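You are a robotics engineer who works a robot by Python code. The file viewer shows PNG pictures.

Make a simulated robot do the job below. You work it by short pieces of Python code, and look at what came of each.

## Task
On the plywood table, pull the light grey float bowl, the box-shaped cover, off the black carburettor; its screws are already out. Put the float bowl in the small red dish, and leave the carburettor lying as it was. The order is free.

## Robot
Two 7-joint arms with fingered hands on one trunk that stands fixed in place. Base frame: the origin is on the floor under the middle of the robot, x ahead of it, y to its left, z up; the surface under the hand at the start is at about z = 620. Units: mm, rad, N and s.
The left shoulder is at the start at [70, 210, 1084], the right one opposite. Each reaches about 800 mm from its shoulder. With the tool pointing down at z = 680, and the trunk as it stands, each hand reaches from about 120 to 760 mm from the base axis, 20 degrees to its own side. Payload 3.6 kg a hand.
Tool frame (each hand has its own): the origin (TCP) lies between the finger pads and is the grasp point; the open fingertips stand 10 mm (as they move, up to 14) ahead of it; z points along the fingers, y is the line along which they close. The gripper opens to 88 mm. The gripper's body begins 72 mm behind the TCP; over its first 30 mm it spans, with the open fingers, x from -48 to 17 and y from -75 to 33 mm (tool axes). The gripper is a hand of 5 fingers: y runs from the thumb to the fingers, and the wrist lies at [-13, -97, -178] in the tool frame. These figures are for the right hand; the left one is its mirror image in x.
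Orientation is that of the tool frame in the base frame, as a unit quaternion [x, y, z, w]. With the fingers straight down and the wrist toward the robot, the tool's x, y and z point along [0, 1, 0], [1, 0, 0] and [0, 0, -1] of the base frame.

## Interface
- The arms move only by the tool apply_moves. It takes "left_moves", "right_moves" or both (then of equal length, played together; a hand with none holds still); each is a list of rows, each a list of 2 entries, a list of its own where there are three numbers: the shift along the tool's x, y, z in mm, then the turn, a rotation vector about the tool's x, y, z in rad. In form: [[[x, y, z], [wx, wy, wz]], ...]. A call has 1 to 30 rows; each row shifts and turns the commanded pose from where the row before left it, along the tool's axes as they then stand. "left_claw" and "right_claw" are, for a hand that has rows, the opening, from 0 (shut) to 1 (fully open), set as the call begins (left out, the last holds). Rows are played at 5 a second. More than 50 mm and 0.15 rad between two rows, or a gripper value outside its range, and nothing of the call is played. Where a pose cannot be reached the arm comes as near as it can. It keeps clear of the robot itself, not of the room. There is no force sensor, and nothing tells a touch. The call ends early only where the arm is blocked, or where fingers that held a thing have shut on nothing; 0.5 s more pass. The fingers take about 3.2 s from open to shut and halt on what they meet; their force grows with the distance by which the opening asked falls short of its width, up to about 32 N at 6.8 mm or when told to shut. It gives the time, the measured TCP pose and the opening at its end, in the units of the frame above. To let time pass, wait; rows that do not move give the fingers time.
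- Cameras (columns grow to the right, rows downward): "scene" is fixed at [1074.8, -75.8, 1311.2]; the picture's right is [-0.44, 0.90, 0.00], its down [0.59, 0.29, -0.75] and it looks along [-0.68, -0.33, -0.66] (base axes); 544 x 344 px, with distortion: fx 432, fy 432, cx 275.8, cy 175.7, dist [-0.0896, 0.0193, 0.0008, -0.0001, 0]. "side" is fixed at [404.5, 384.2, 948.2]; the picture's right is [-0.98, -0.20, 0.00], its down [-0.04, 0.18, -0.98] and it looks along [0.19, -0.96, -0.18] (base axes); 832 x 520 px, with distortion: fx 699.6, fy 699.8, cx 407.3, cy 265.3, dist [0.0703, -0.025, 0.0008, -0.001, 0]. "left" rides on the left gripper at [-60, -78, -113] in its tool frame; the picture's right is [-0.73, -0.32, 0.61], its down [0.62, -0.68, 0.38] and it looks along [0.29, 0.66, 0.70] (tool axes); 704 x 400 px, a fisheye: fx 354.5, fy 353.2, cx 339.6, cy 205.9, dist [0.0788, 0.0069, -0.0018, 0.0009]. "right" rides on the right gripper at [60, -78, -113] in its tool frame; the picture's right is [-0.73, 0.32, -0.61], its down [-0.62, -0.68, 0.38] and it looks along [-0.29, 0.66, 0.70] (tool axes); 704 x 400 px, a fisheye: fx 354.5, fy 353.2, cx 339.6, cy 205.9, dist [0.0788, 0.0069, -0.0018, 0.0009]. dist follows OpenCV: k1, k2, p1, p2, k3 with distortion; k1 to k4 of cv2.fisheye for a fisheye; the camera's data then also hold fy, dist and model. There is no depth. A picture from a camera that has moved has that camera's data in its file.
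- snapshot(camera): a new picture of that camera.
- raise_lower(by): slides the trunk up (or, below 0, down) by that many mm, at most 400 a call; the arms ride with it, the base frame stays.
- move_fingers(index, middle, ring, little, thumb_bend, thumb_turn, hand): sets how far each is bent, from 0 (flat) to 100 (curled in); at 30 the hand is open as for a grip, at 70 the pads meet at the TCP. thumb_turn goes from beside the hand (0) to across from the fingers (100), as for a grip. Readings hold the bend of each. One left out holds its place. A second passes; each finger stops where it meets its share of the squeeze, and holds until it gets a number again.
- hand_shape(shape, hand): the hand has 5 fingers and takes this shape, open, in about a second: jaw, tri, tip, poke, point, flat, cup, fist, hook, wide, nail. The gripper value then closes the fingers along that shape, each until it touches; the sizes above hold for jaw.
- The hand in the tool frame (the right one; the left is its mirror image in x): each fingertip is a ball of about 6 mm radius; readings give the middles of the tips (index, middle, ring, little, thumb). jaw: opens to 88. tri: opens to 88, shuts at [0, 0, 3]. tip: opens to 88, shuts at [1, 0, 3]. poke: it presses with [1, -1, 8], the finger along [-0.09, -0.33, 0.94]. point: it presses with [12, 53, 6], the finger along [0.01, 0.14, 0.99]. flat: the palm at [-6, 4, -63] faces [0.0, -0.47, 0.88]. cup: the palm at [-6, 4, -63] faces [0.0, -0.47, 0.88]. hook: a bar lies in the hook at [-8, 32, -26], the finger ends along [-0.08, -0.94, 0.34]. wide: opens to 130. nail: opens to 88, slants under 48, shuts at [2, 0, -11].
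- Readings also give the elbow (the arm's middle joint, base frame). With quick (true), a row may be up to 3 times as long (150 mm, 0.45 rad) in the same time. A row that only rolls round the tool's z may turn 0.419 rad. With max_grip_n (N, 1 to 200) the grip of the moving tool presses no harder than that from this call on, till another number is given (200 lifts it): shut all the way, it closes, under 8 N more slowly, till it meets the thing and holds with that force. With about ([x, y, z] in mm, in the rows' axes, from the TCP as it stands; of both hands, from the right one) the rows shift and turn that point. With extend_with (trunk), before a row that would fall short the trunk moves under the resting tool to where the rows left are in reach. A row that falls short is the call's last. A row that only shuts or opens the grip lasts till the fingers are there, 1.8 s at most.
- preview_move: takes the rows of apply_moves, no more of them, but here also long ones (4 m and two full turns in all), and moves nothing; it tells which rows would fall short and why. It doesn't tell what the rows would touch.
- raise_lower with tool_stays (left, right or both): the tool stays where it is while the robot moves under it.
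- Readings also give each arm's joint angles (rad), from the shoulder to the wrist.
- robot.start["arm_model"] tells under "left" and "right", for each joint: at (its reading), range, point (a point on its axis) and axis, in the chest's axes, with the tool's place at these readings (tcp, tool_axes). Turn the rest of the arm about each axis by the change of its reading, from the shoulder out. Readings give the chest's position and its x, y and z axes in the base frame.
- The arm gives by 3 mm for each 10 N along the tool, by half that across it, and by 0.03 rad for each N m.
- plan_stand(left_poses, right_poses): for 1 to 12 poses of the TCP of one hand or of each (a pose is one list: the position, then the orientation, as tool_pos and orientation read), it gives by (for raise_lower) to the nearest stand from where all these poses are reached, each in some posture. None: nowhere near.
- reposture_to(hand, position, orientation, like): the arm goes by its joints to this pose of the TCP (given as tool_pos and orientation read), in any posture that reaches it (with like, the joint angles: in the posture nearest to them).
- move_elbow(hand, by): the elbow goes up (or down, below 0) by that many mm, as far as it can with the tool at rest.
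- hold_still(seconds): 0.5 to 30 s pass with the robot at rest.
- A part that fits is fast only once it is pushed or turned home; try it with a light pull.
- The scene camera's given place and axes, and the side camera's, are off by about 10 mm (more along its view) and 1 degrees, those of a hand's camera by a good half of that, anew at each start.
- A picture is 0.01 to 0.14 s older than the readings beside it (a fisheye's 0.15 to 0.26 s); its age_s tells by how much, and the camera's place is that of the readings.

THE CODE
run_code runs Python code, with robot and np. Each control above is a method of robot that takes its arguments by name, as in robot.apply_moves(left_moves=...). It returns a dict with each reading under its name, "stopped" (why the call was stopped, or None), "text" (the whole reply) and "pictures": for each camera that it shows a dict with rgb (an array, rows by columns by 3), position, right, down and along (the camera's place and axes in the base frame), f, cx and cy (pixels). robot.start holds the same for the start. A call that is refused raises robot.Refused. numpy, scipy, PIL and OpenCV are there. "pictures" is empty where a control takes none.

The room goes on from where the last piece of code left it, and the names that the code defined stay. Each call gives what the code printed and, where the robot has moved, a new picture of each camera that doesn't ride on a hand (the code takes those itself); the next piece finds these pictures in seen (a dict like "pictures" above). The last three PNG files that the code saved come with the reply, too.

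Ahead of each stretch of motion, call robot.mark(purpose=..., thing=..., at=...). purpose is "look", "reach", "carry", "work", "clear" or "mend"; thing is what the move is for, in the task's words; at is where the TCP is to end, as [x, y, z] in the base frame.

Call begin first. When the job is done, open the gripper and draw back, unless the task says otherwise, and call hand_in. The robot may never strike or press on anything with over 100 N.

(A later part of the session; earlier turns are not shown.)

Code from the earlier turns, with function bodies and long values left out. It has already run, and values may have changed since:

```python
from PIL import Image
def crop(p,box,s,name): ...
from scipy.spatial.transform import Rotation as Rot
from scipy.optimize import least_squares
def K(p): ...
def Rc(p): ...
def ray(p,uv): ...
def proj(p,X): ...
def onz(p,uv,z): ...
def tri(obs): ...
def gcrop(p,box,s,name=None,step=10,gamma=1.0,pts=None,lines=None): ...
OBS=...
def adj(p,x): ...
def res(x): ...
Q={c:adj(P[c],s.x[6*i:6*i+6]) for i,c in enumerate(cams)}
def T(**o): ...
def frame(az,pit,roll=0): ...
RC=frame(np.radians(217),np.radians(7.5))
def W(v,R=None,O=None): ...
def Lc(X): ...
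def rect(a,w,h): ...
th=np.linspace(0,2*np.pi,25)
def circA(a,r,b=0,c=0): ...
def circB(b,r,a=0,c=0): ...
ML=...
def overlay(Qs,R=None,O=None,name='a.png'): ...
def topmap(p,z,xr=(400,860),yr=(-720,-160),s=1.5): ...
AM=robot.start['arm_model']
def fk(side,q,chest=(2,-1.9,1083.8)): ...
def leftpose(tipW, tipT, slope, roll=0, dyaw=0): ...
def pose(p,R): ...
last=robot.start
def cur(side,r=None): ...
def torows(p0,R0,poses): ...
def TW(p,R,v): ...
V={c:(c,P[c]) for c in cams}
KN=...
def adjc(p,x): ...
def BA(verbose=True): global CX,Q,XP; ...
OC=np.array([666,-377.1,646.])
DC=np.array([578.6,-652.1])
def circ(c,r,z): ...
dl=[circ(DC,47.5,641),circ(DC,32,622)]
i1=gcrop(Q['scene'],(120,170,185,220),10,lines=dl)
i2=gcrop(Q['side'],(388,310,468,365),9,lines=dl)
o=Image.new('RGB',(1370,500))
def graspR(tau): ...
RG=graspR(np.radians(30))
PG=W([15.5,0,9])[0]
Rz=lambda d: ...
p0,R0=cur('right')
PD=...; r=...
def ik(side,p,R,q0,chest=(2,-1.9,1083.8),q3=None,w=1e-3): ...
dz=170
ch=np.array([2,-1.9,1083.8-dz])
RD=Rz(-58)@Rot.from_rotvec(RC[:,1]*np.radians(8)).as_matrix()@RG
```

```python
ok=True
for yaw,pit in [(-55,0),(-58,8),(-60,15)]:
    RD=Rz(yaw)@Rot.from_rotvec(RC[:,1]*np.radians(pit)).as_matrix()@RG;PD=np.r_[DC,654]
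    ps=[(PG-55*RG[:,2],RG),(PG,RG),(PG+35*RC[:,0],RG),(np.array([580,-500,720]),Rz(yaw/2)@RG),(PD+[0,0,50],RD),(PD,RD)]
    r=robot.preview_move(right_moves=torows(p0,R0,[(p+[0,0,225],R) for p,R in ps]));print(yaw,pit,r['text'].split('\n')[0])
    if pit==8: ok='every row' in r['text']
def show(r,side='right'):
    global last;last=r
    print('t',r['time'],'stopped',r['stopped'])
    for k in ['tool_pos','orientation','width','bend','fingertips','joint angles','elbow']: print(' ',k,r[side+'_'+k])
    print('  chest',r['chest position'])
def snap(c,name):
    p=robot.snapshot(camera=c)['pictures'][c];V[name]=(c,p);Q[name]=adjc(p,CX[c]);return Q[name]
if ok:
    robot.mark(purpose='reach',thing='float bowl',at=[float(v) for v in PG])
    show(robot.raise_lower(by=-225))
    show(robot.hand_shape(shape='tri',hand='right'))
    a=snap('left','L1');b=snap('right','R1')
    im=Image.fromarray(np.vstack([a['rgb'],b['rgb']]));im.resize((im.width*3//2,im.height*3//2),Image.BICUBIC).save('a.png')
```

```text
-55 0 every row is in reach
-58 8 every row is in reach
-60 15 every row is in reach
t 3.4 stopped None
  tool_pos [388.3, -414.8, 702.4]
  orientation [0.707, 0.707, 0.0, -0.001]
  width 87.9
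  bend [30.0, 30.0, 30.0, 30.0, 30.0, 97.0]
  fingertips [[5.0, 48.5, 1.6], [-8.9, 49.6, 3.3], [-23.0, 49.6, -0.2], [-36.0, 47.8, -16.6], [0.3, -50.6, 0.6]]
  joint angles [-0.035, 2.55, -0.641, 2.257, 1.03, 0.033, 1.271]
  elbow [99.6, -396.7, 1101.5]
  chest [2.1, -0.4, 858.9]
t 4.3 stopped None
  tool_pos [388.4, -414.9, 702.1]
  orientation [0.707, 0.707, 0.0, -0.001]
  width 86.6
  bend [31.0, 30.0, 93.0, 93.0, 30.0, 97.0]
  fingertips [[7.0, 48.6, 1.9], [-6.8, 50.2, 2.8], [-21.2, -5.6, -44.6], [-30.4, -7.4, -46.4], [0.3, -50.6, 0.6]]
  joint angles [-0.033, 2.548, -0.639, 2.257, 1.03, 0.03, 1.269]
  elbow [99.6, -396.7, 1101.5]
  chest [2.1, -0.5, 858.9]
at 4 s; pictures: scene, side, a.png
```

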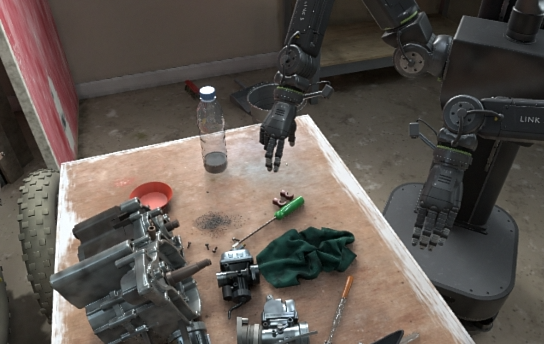

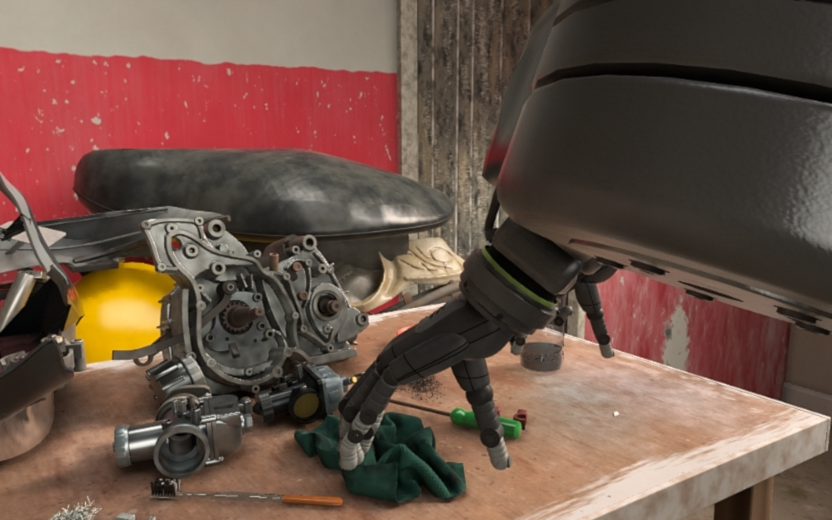

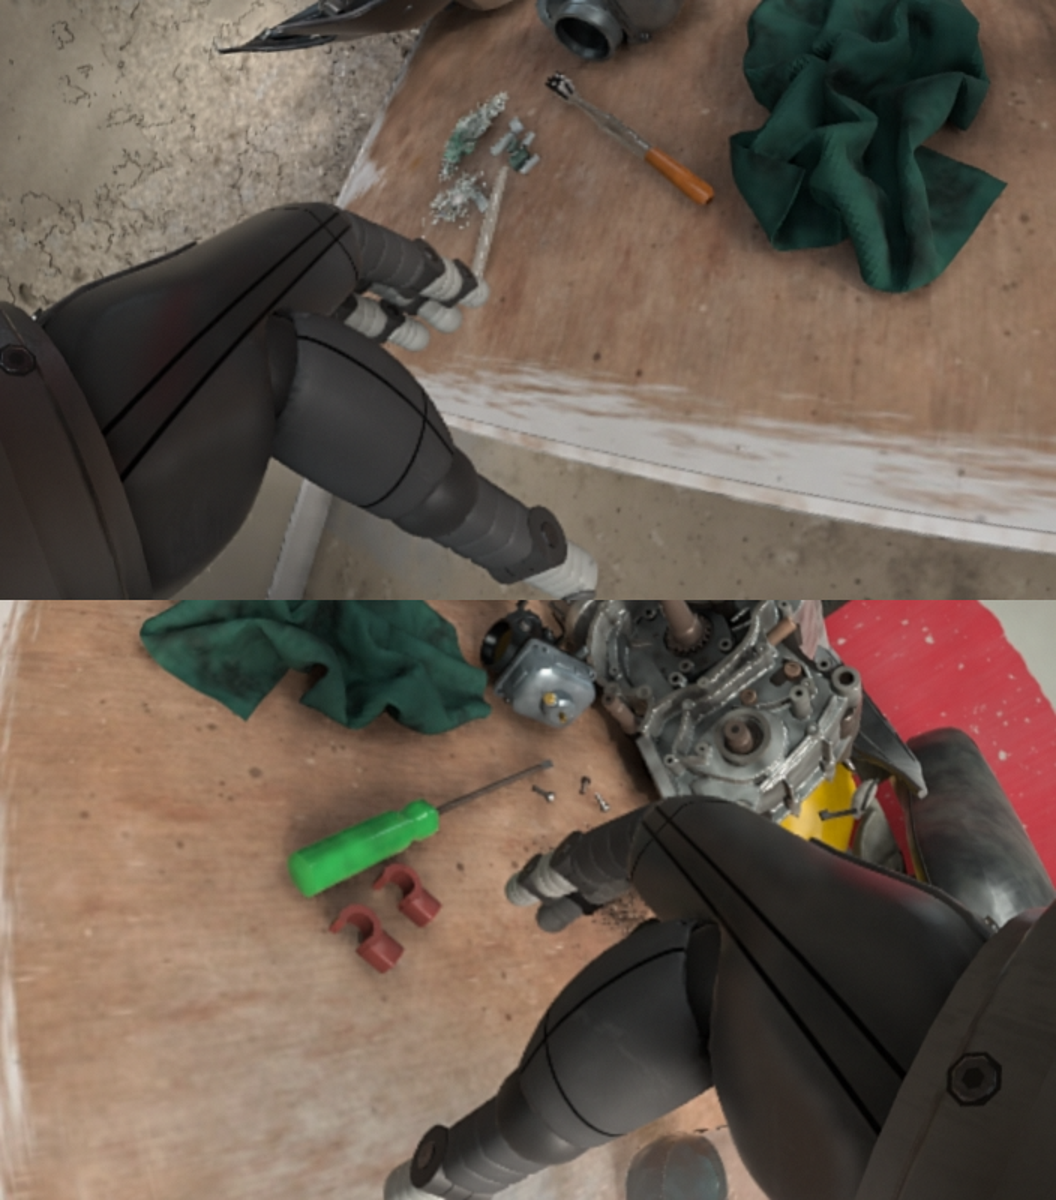

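```python
gcrop(Q['R1'],(305,0,455,150),7,'a.png',gamma=.7,lines=[W(l) for l in ML[:4]],pts=[XP[k] for k in ['sdtip','B','C','D','brass','shaft2']])
gcrop(Q['R1'],(305,0,455,150),7,'b.png',gamma=.7)
snap('scene','S1');snap('side','D1')
fl1=TW(*cur('left'),last['left_fingertips']);fr1=TW(*cur('right'),last['right_fingertips'])
i1=gcrop(Q['S1'],(240,100,470,260),5,gamma=.7,pts=np.vstack([fl1,fr1]));i2=gcrop(Q['D1'],(330,320,630,480),4,gamma=.7,pts=np.vstack([fl1,fr1]))
o=Image.new('RGB',(1200,1440));o.paste(i1,(0,0));o.paste(i2,(0,800));o.save('c.png')
```

```text
at 4 s; pictures: a.png, b.png, c.png
```

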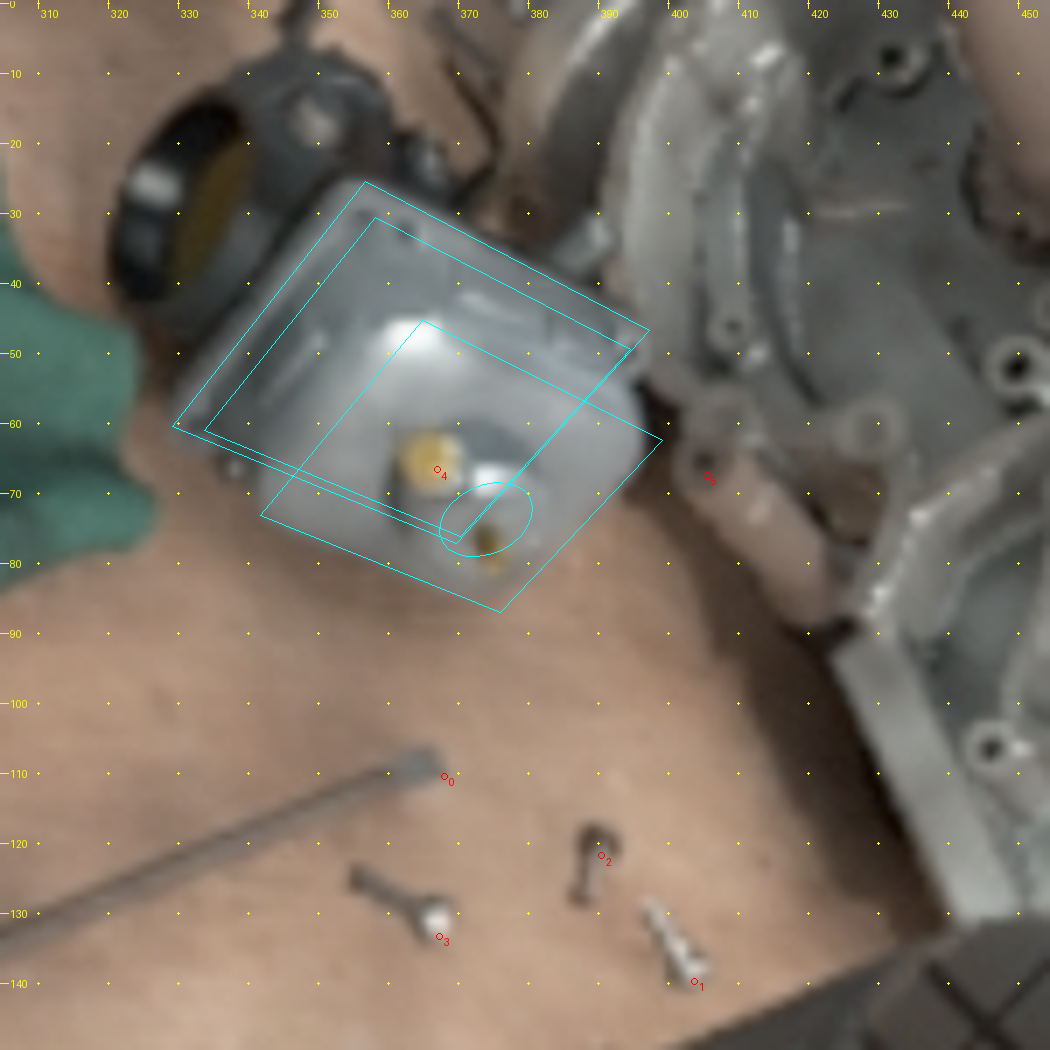

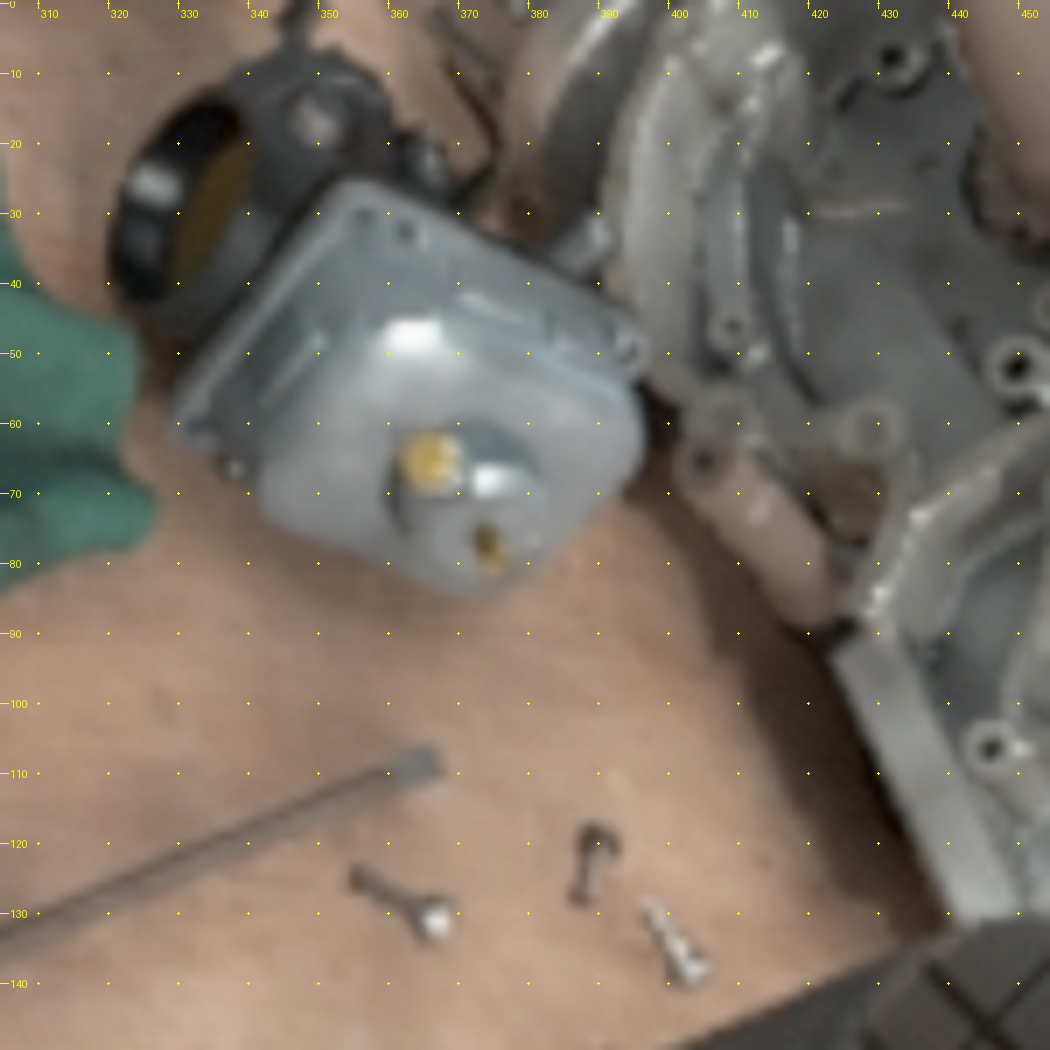

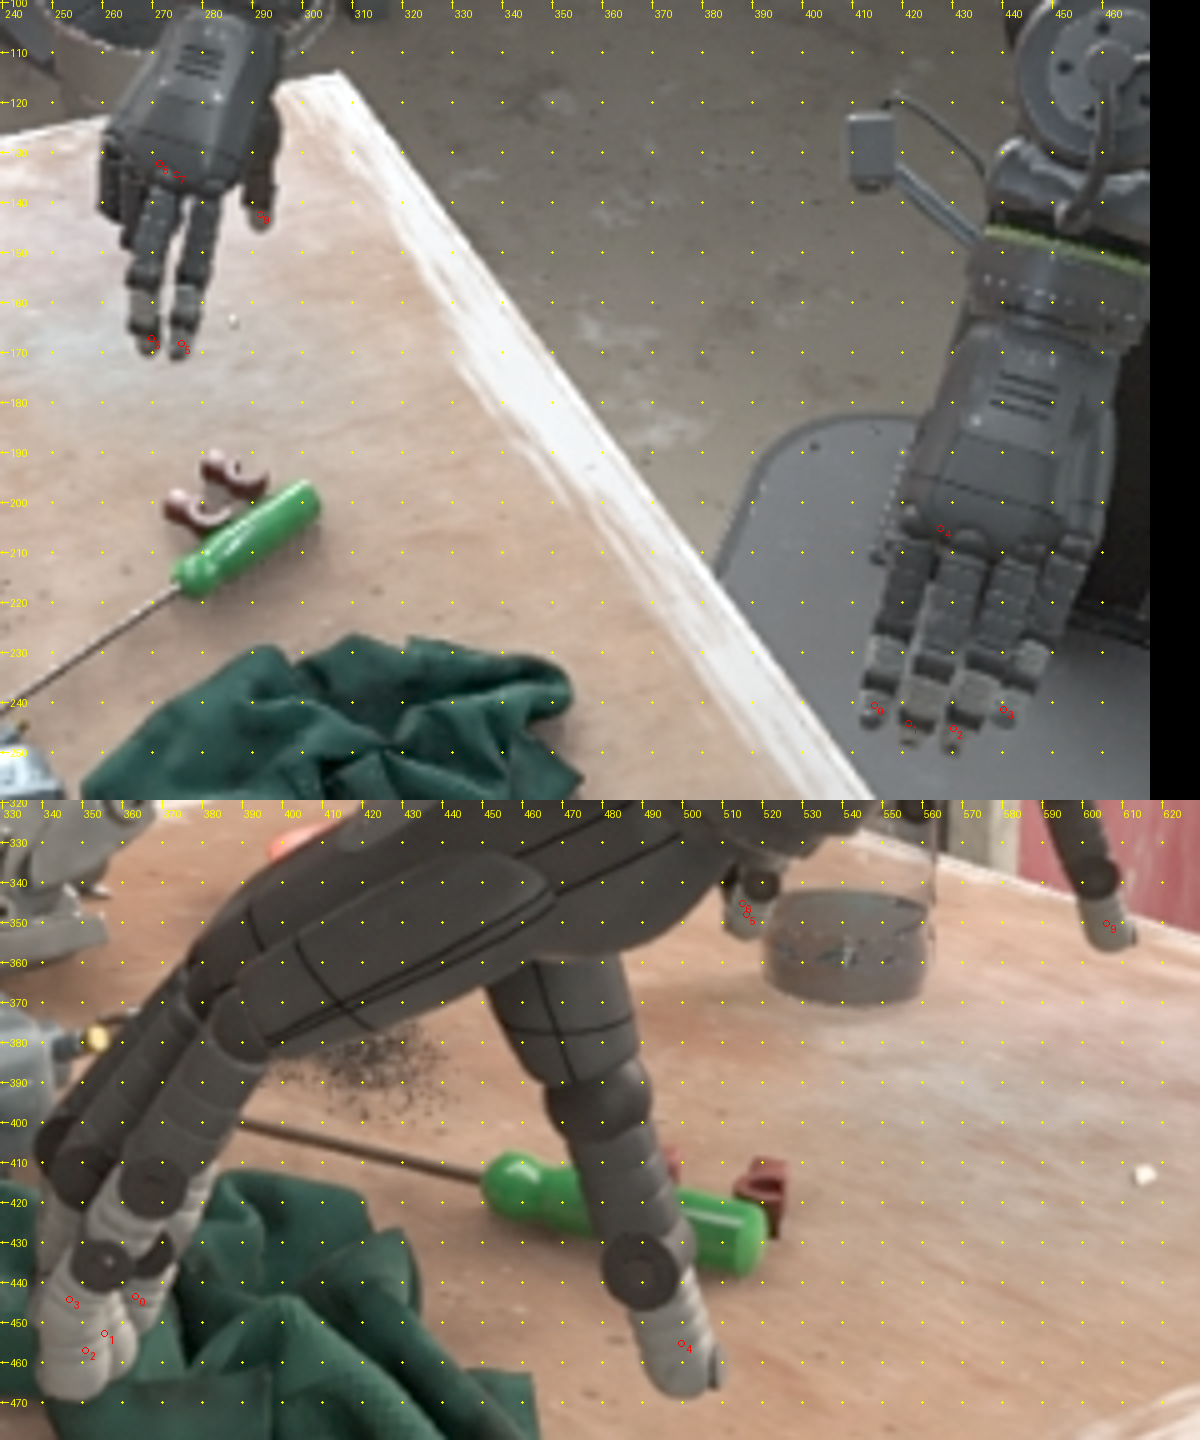

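```python
from scipy.spatial.transform import Slerp
from scipy.interpolate import CubicSpline, PchipInterpolator
for k,uv in dict(sdtip=(367.5,108.3),B=(403.3,138),C=(390,119.5),D=(366.7,131),brass=(366,65.5),shaft2=(405,65.5)).items(): OBS[k]['R1']=uv
KN+=[('side',fl1[4],(500,458.5)),('side',fr1[4],(606.3,351.5)),('scene',fr1[4],(291.5,143.3)),('scene',fr1[0],(275,169)),('scene',fl1[0],(413.7,242.3))]
CMD={'right':cur('right'),'left':cur('left')}
def path(side,wps,step=35,rstep=.11,n=None,ease=True):
    ps=[CMD[side]]+list(wps)
    d=[0]
    for (p,R),(q,S) in zip(ps,ps[1:]): d.append(d[-1]+max(np.linalg.norm(q-p)/step,Rot.from_matrix(R.T@S).magnitude()/rstep,1e-3))
    n=n or max(1,int(np.ceil(d[-1]*(1.25 if ease else 1))))
    t=np.arange(1,n+1)/n
    if ease: t=.5*t+.5*(3*t*t-2*t**3)
    s=np.clip(t*d[-1],0,d[-1]);f=PchipInterpolator(d,np.array([p for p,_ in ps]));g=Slerp(d,Rot.from_matrix([R for _,R in ps]))
    return [(f(x),g(x).as_matrix()) for x in s]
def go(side,poses,**kw):
    r=robot.apply_moves(**{side+'_moves':torows(*CMD[side],poses)},**kw);CMD[side]=poses[-1];show(r,side)
    p,R=cur(side);print('  err',(p-poses[-1][0]).round(1),Rot.from_matrix(poses[-1][1].T@R).as_rotvec().round(3));return r
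PG=W([17.5,0,7])[0]
ps=path('right',[(np.array([530,-405,722.]),Slerp([0,1],Rot.from_matrix([CMD['right'][1],RG]))(.6).as_matrix()),(PG-50*RG[:,2],RG)])
print(len(ps),robot.preview_move(right_moves=torows(*CMD['right'],ps))['text'])
robot.mark(purpose='reach',thing='float bowl',at=[float(v) for v in PG])
r=go('right',ps,right_claw=.76)
for c,n in [('right','R2'),('scene','S2'),('side','D2')]: snap(c,n)
im=Image.fromarray(Q['R2']['rgb']);im.resize((im.width*2,im.height*2),Image.BICUBIC).save('a.png')
overlay([Q['R2'],Q['S2'],Q['D2']],name='b.png')
print(Lc(TW(*cur('right'),last['right_fingertips'])))
```

```text
12 every row is in reach
right fingertips at the last pose, as now bent (base frame): [[672.0, -433.0, 702.0], [663.0, -441.0, 696.0], [604.0, -415.0, 734.0], [596.0, -420.0, 734.0], [607.0, -358.0, 700.0]]
t 7.9 stopped None
  tool_pos [636.7, -399.6, 704.1]
  orientation [0.929, 0.313, 0.185, -0.061]
  width 64.9
  bend [40.0, 40.0, 95.0, 96.0, 41.0, 99.0]
  fingertips [[7.4, 38.5, 2.9], [-6.1, 39.4, 3.4], [-20.2, -5.8, -46.1], [-29.7, -6.6, -51.6], [-0.6, -40.2, 2.4]]
  joint angles [-0.82, 2.36, 0.38, 1.543, 1.323, -0.648, 1.929]
  elbow [249.0, -418.9, 991.7]
  chest [3.4, -1.4, 858.0]
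  err [-0.9 -1.1  2.7] [-0.001 -0.    -0.004]
[[ 36.2  38.8  54.1]
 [ 47.7  39.8  46.9]
 [ 84.8  -5.4  82.6]
 [ 95.7  -6.2  82.6]
 [ 43.7 -39.9  50.3]]
at 8 s; pictures: scene, side, a.png, b.png
```

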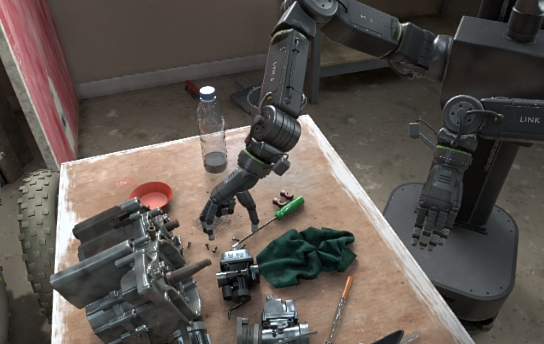

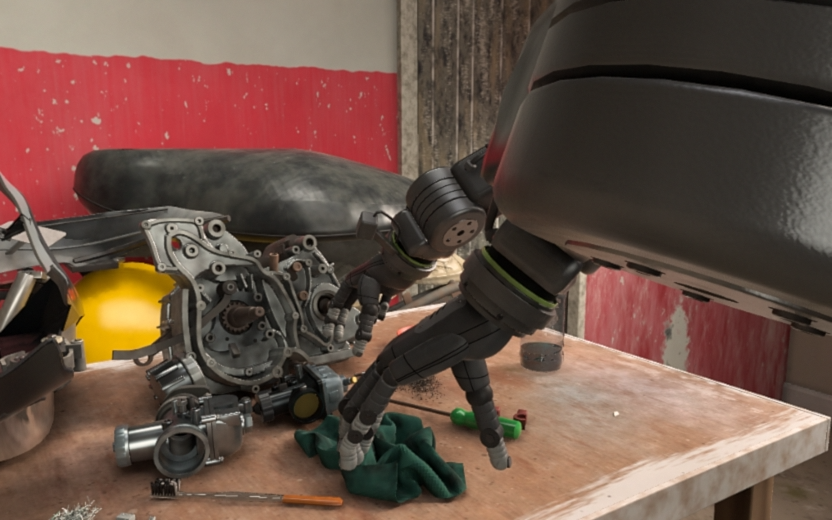

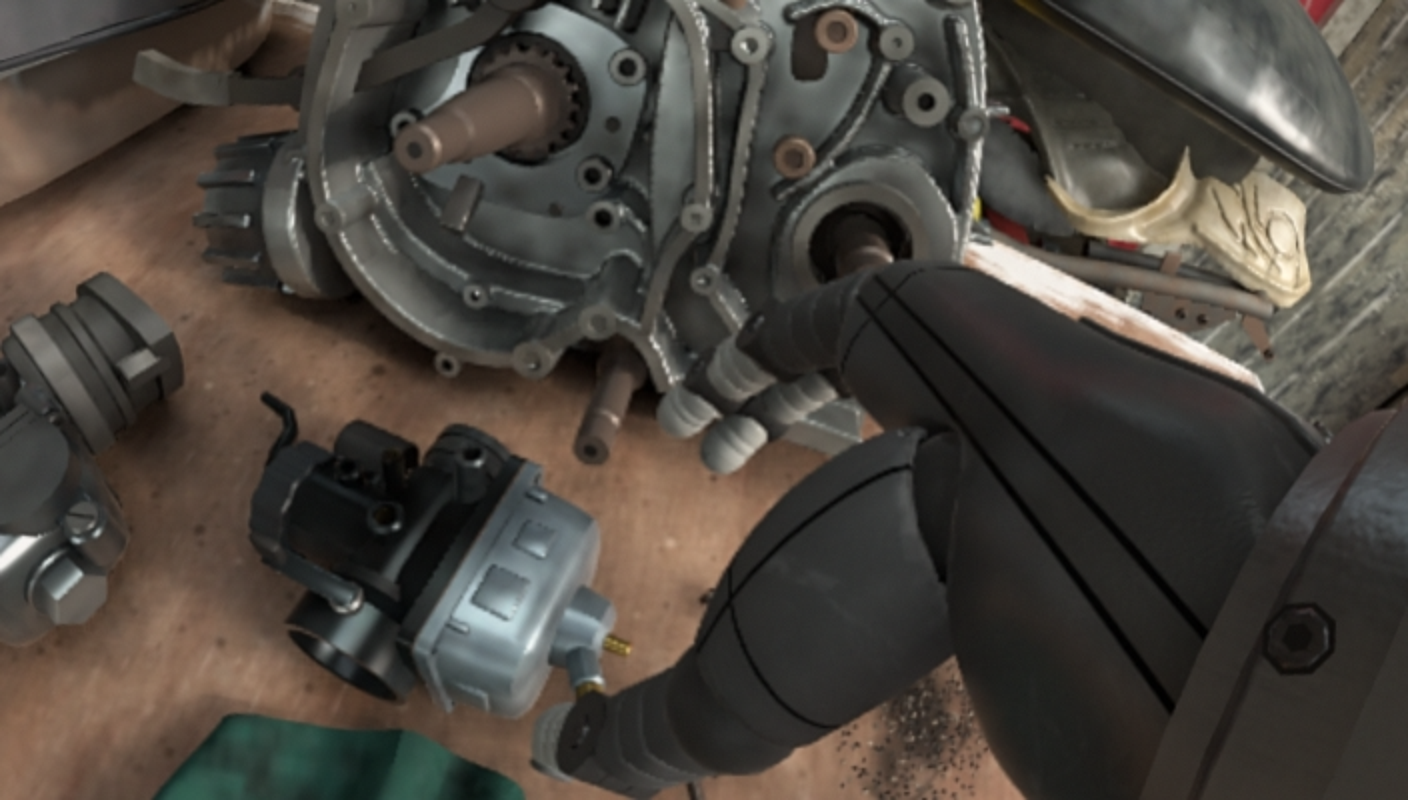

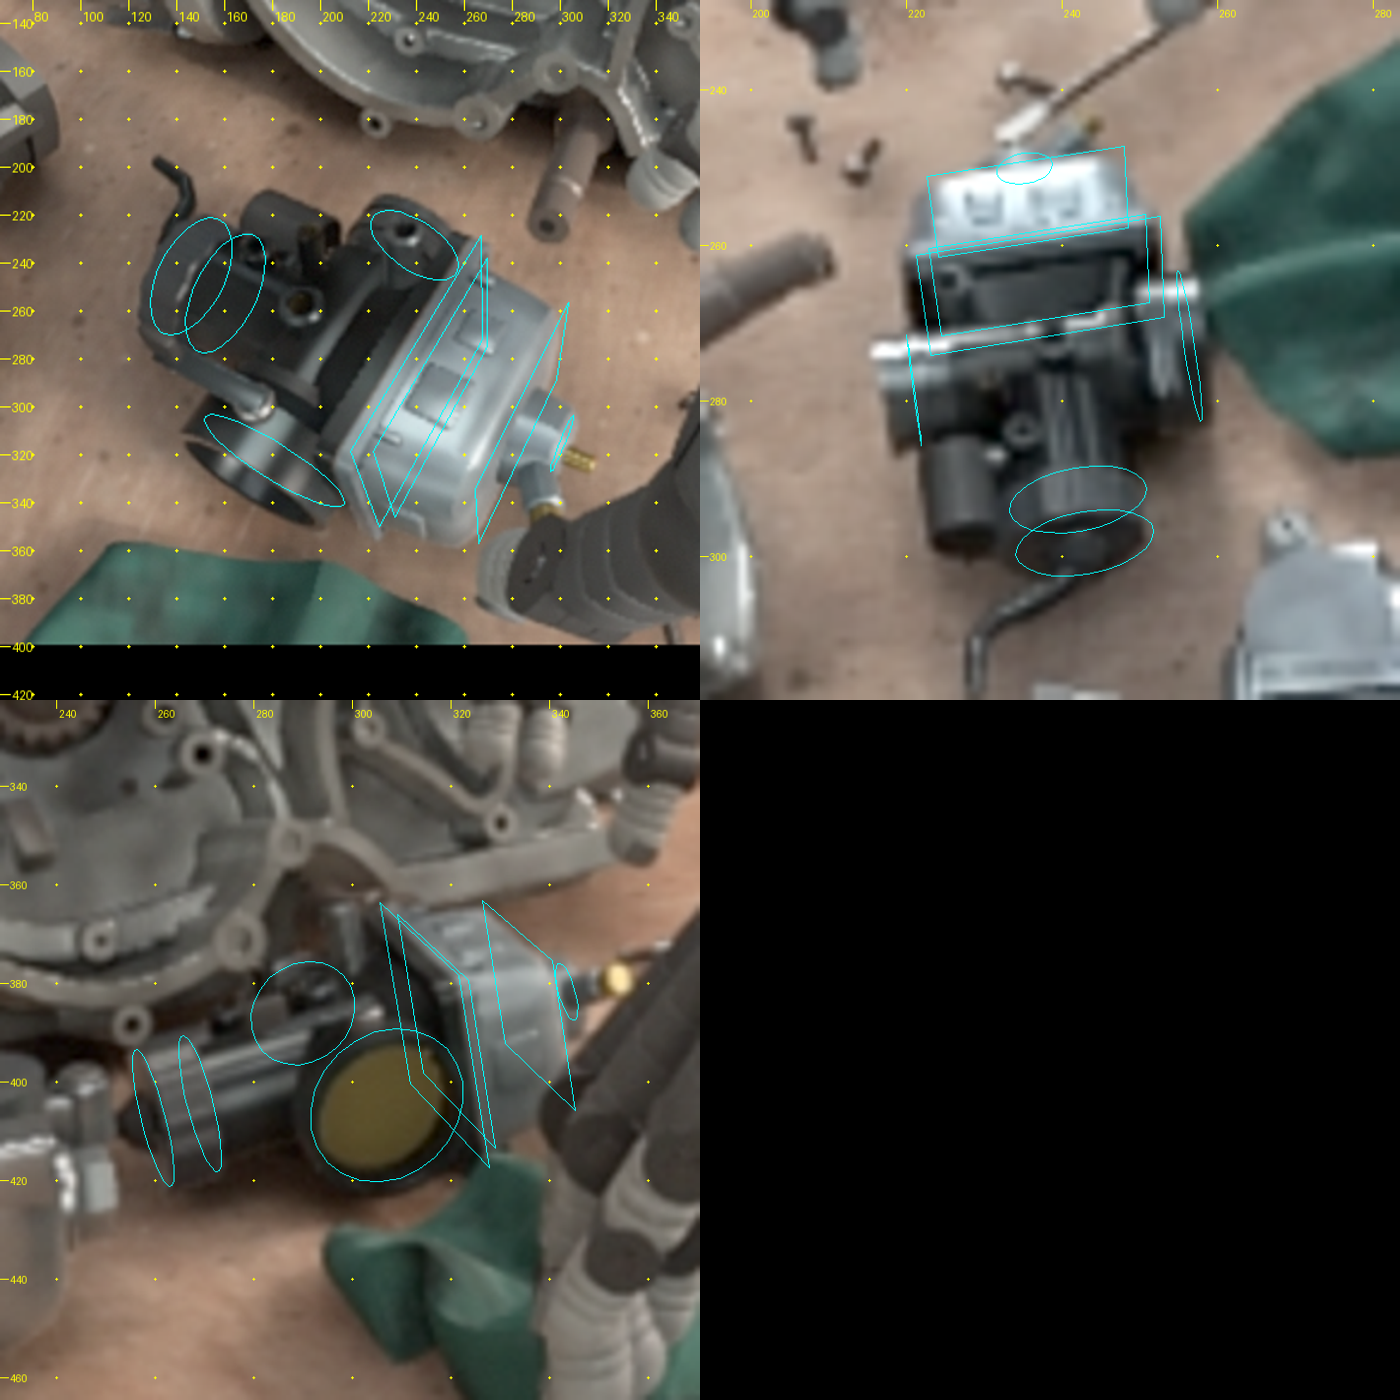

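```python
fr2=TW(*cur('right'),last['right_fingertips'])
gcrop(Q['R2'],(120,150,400,400),5,'a.png',gamma=.7,pts=np.vstack([fr2[[0,1,4]],[XP[k] for k in ['shaft2','boss','cable']]]))
i1=gcrop(Q['S2'],(190,190,280,240),10,gamma=.7,pts=fr2[[0,1,4]]);i2=gcrop(Q['D2'],(305,305,395,365),10,gamma=.7,pts=fr2[[0,1,4]])
o=Image.new('RGB',(900,1100));o.paste(i1,(0,0));o.paste(i2,(0,500));o.save('c.png')
```

```text
at 8 s; pictures: a.png, c.png
```

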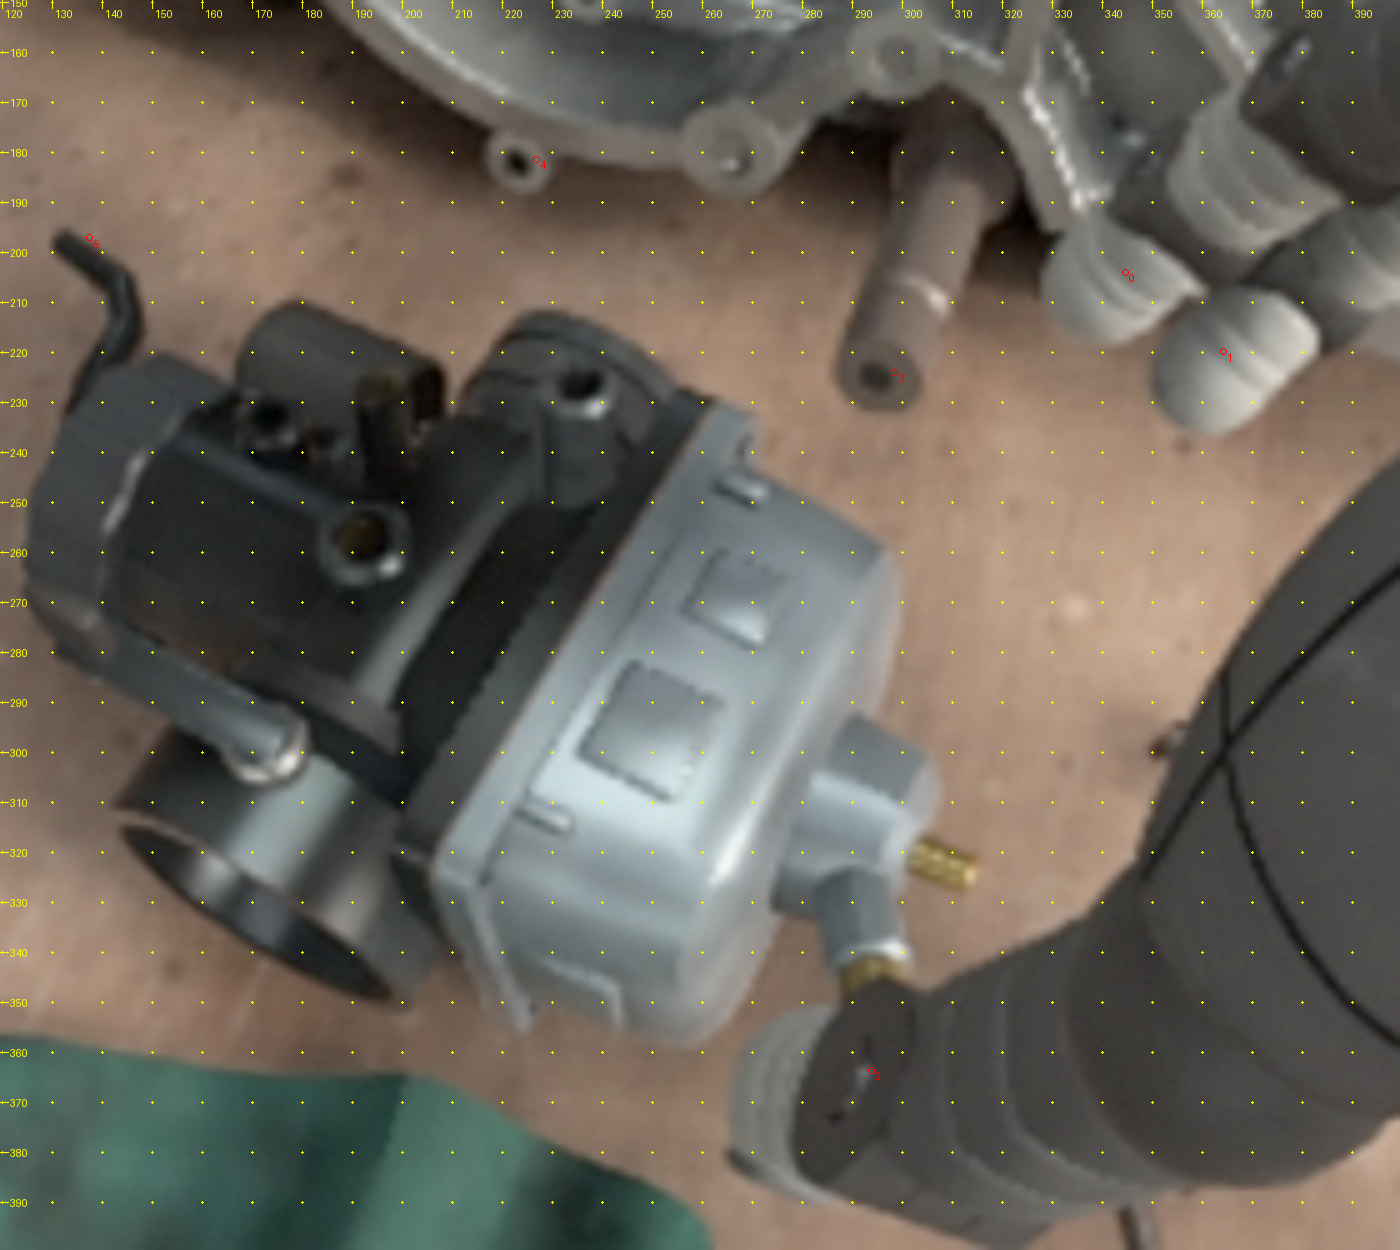

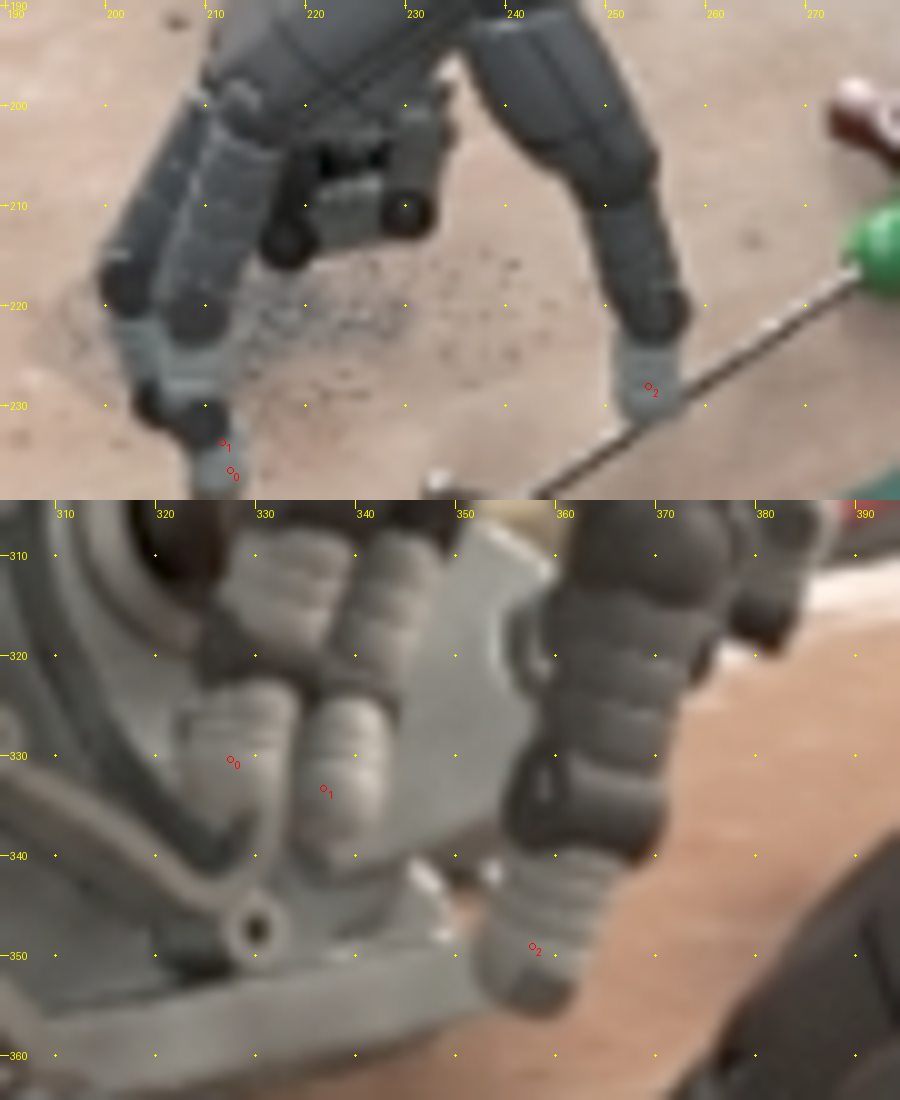

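```python
for k,uv in dict(shaft2=(295,224.7),boss=(223,182),cable=(131.5,196.5),shaft=(207,74.5)).items(): OBS[k]['R2']=uv
OBS['e1']=dict(side=(287.5,351),left=(591,26.5),R2=(298.5,160.5),R1=(428,61))
OBS['e0']=dict(side=(276.5,371),left=(581,42),R2=(266,179.5),right=(307,148.5))
OBS['nip']=dict(left=(627,83.5),right=(268.3,178),R2=(314,324),R1=(375,79.5))
OBS['screw']=dict(side=(304,386),left=(573.5,91.7),right=(252,132),R2=(173,300),R1=(349.5,17))
OBS['f1']=dict(side=(321.5,380),left=(587.5,92),right=(251,141.5),R2=(206.5,323),R1=(353,25.5))
KN+=[('side',fr2[4],(357.7,350)),('side',fr2[0],(327.3,331.5)),('side',fr2[1],(338.3,335)),('scene',fr2[4],(254.2,228.3)),('scene',fr2[0],(211.3,236.7)),('R2',fr2[0],(340.5,206.5)),('R2',fr2[1],(362,223.5))]
BA(False)
for k in ['shaft2','nip','screw','f1','brass','cable','shaft']: print(k,XP[k].round(1),Lc(XP[k]),tri([(Q[c],uv) for c,uv in OBS[k].items()])[1])
def onplane(p,uv,axis,val,R=None,O=None):
    R=RC if R is None else R;O=OC if O is None else O
    o,d=ray(p,uv);o=(o-O)@R;d=d@R;return (o+d*(val-o[axis])/d[axis]).round(1)
print('seam',[onplane(Q['R2'],uv,2,24) for uv in [(263.5,231),(235,276),(209,317)]])
print('bottom edge',[onplane(Q['R2'],uv,2,19) for uv in [(294,261),(278,292),(261,325)]])
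print('far side',[onplane(Q['R2'],uv,2,17) for uv in [(270,243),(296,258)]])
print('near side',[onplane(Q['R2'],uv,2,-17) for uv in [(228,351),(255,358)]])
pR,RR=cur('right')
print('middle back',[onplane(Q['S2'],uv,0,-7,RR,pR) for uv in [(199.5,218),(203,230)]],'index back',[onplane(Q['S2'],uv,0,8,RR,pR) for uv in [(205.5,221),(207,232),(208.7,237)]])
overlay([Q['R2'],Q['S2'],Q['D2'],Q['R1']],name='b.png')
```

```text
[[-19.224  10.356   5.962   0.009   0.001   0.002]
 [ -3.751   3.084  17.954  -0.005   0.004   0.005]
 [  0.449   1.226  -4.214   0.007   0.      0.001]
 [  5.036  -0.36    0.429   0.005  -0.007   0.008]]
shaft2 [ 686.8 -419.4  661.8] [10.8 46.3 14.5] [0.5, 0.3, 0.1, 0.2]
nip [ 630.9 -401.5  653. ] [43.2 -1.6  1.4] [0.4, 1.1, 0.4, 0.9]
screw [ 668.3 -340.3  665.7] [-21.2 -28.   22.7] [0.1, 0.6, 0.8, 1.0, 0.3]
f1 [ 650.1 -349.8  669.7] [ -0.6 -31.4  24. ] [0.7, 0.5, 0.6, 0.2, 0.6]
brass [ 623.7 -384.4  660.5] [ 39.7 -19.7   9.4] [1.0, 1.0, 0.4, 0.2, 0.2]
cable [ 762.  -337.7  635.8] [-100.9   26.4    3. ] [0.5, 1.3, 0.5, 0.7]
shaft [ 736.3 -382.5  738. ] [-40.4  46.6  98.1] [1.0, 0.3, 0.1, 0.5, 0.2]
seam [array([-0.3, 27.7, 24. ]), array([-0.6, -3.6, 24. ]), array([ -1. , -28.3,  24. ])]
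bottom edge [array([21.4, 20.2, 19. ]), array([21.5, -0.1, 19. ]), array([ 21.5, -19.7,  19. ])]
far side [array([ 4.2, 26.4, 17. ]), array([21.2, 23.6, 17. ])]
near side [array([  4.4, -29.4, -17. ]), array([ 19.8, -26.6, -17. ])]
middle back [array([ -7. ,  55.7, -31.1]), array([-7. , 52.5, -6.4])] index back [array([  8. ,  45.4, -30.1]), array([ 8. , 45.5, -8.2]), array([ 8. , 43.7,  2.1])]
at 8 s; pictures: b.png
```

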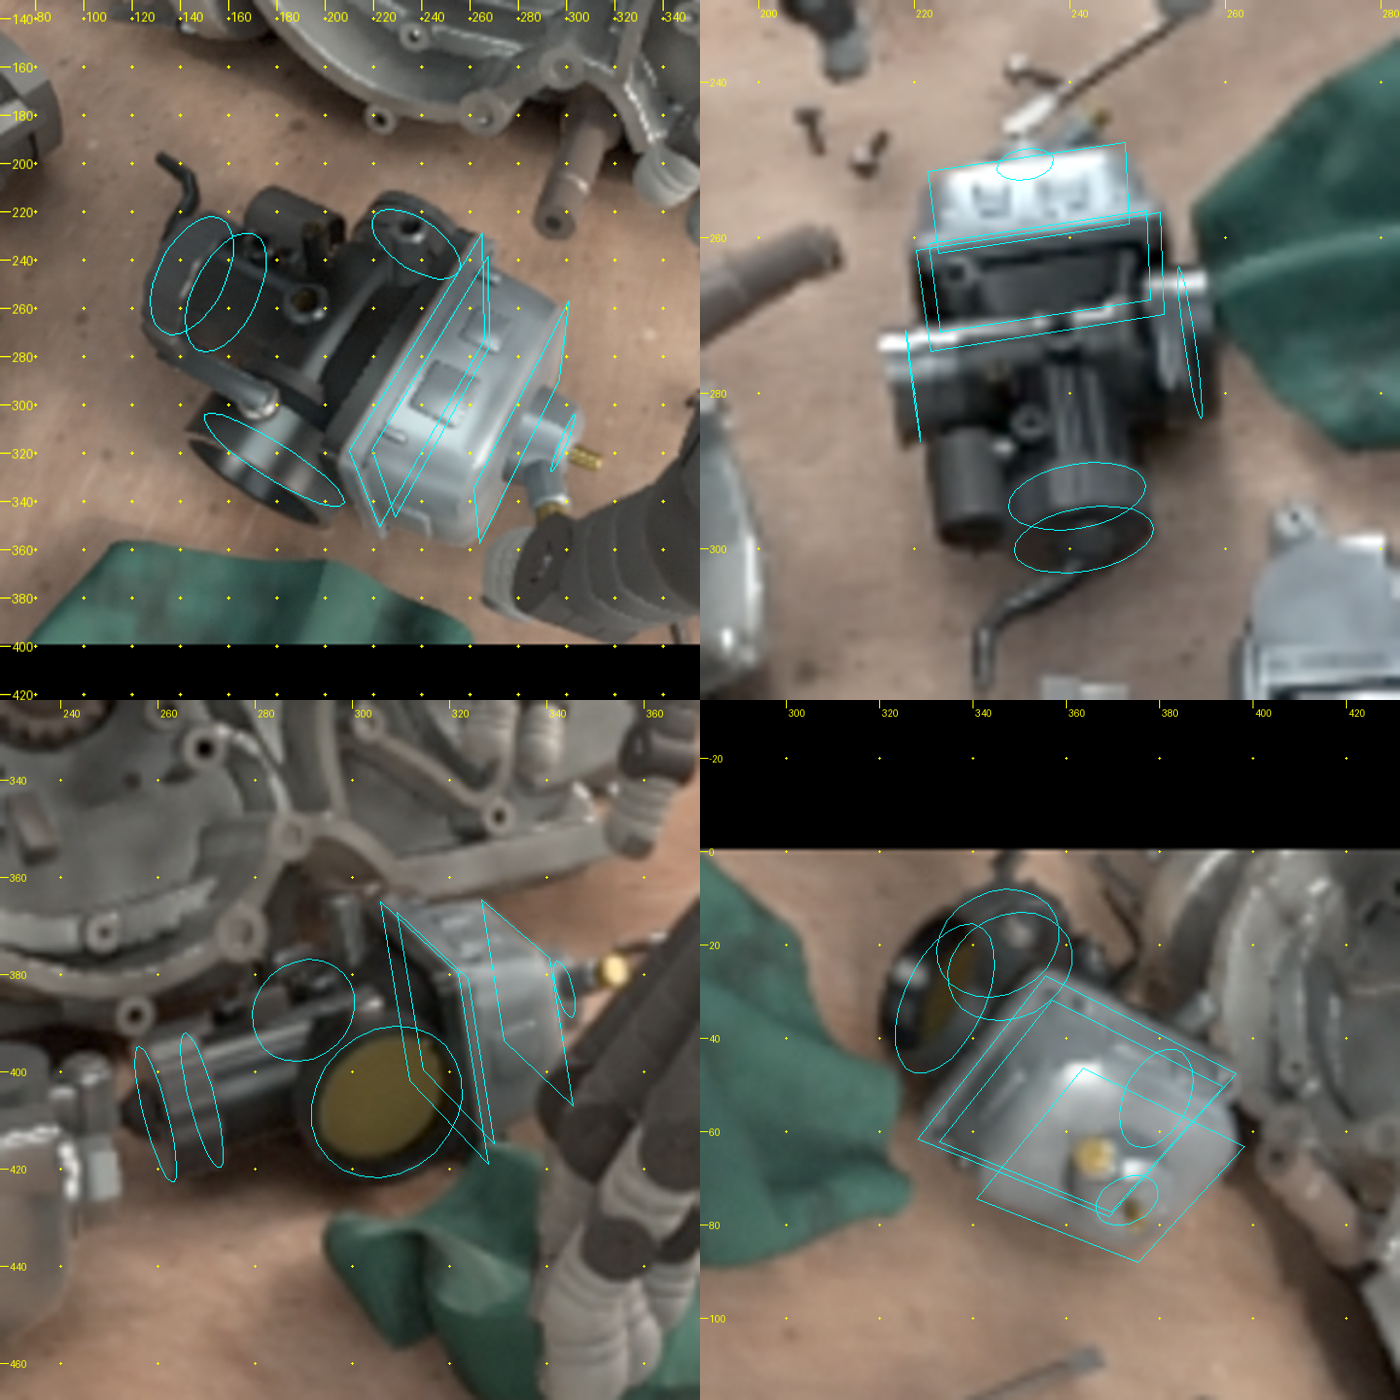

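```python
OC=W([-.5,-1.7,1.5])[0]
PG=W([16.5,0,5])[0]
CMD['right']=cur('right')
robot.mark(purpose='reach',thing='float bowl',at=[float(v) for v in PG])
r=go('right',path('right',[(PG,RG)],n=6),right_claw=.72)
for c,n in [('right','R3'),('scene','S3'),('side','D3')]: snap(c,n)
def trio(n,name='a.png',rb=(130,110,450,400),sb=(180,200,300,330),db=(240,310,390,440)):
    i1=gcrop(Q['R%s'%n],rb,4,gamma=.7,step=20);i2=gcrop(Q['S%s'%n],sb,5,gamma=.7,step=20);i3=gcrop(Q['D%s'%n],db,4,gamma=.7,step=20)
    o=Image.new('RGB',(i1.width+max(i2.width,i3.width),max(i1.height,i2.height+i3.height)));o.paste(i1,(0,0));o.paste(i2,(i1.width,0));o.paste(i3,(i1.width,i2.height));o.save(name)
trio(3)
print(Lc(TW(*cur('right'),last['right_fingertips'])))
```

```text
t 9.7 stopped None
  tool_pos [651.4, -383.9, 652.5]
  orientation [0.931, 0.309, 0.184, -0.061]
  width 61.6
  bend [41.0, 41.0, 95.0, 96.0, 42.0, 99.0]
  fingertips [[6.9, 38.3, 3.2], [-6.9, 37.0, 3.7], [-20.2, -5.8, -46.1], [-29.7, -6.6, -51.6], [0.7, -38.9, 2.5]]
  joint angles [-0.99, 2.426, 0.415, 1.475, 1.215, -0.602, 2.091]
  elbow [283.7, -401.4, 970.7]
  chest [3.5, -1.4, 858.0]
  err [-1.6  0.9 -2. ] [-0.002 -0.002  0.004]
[[  9.6  36.7   3.5]
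 [ 21.3  35.3  -3.8]
 [ 57.4  -7.6  32.8]
 [ 68.4  -8.5  32.9]
 [ 14.9 -40.5   1.1]]
at 10 s; pictures: scene, side, a.png
```

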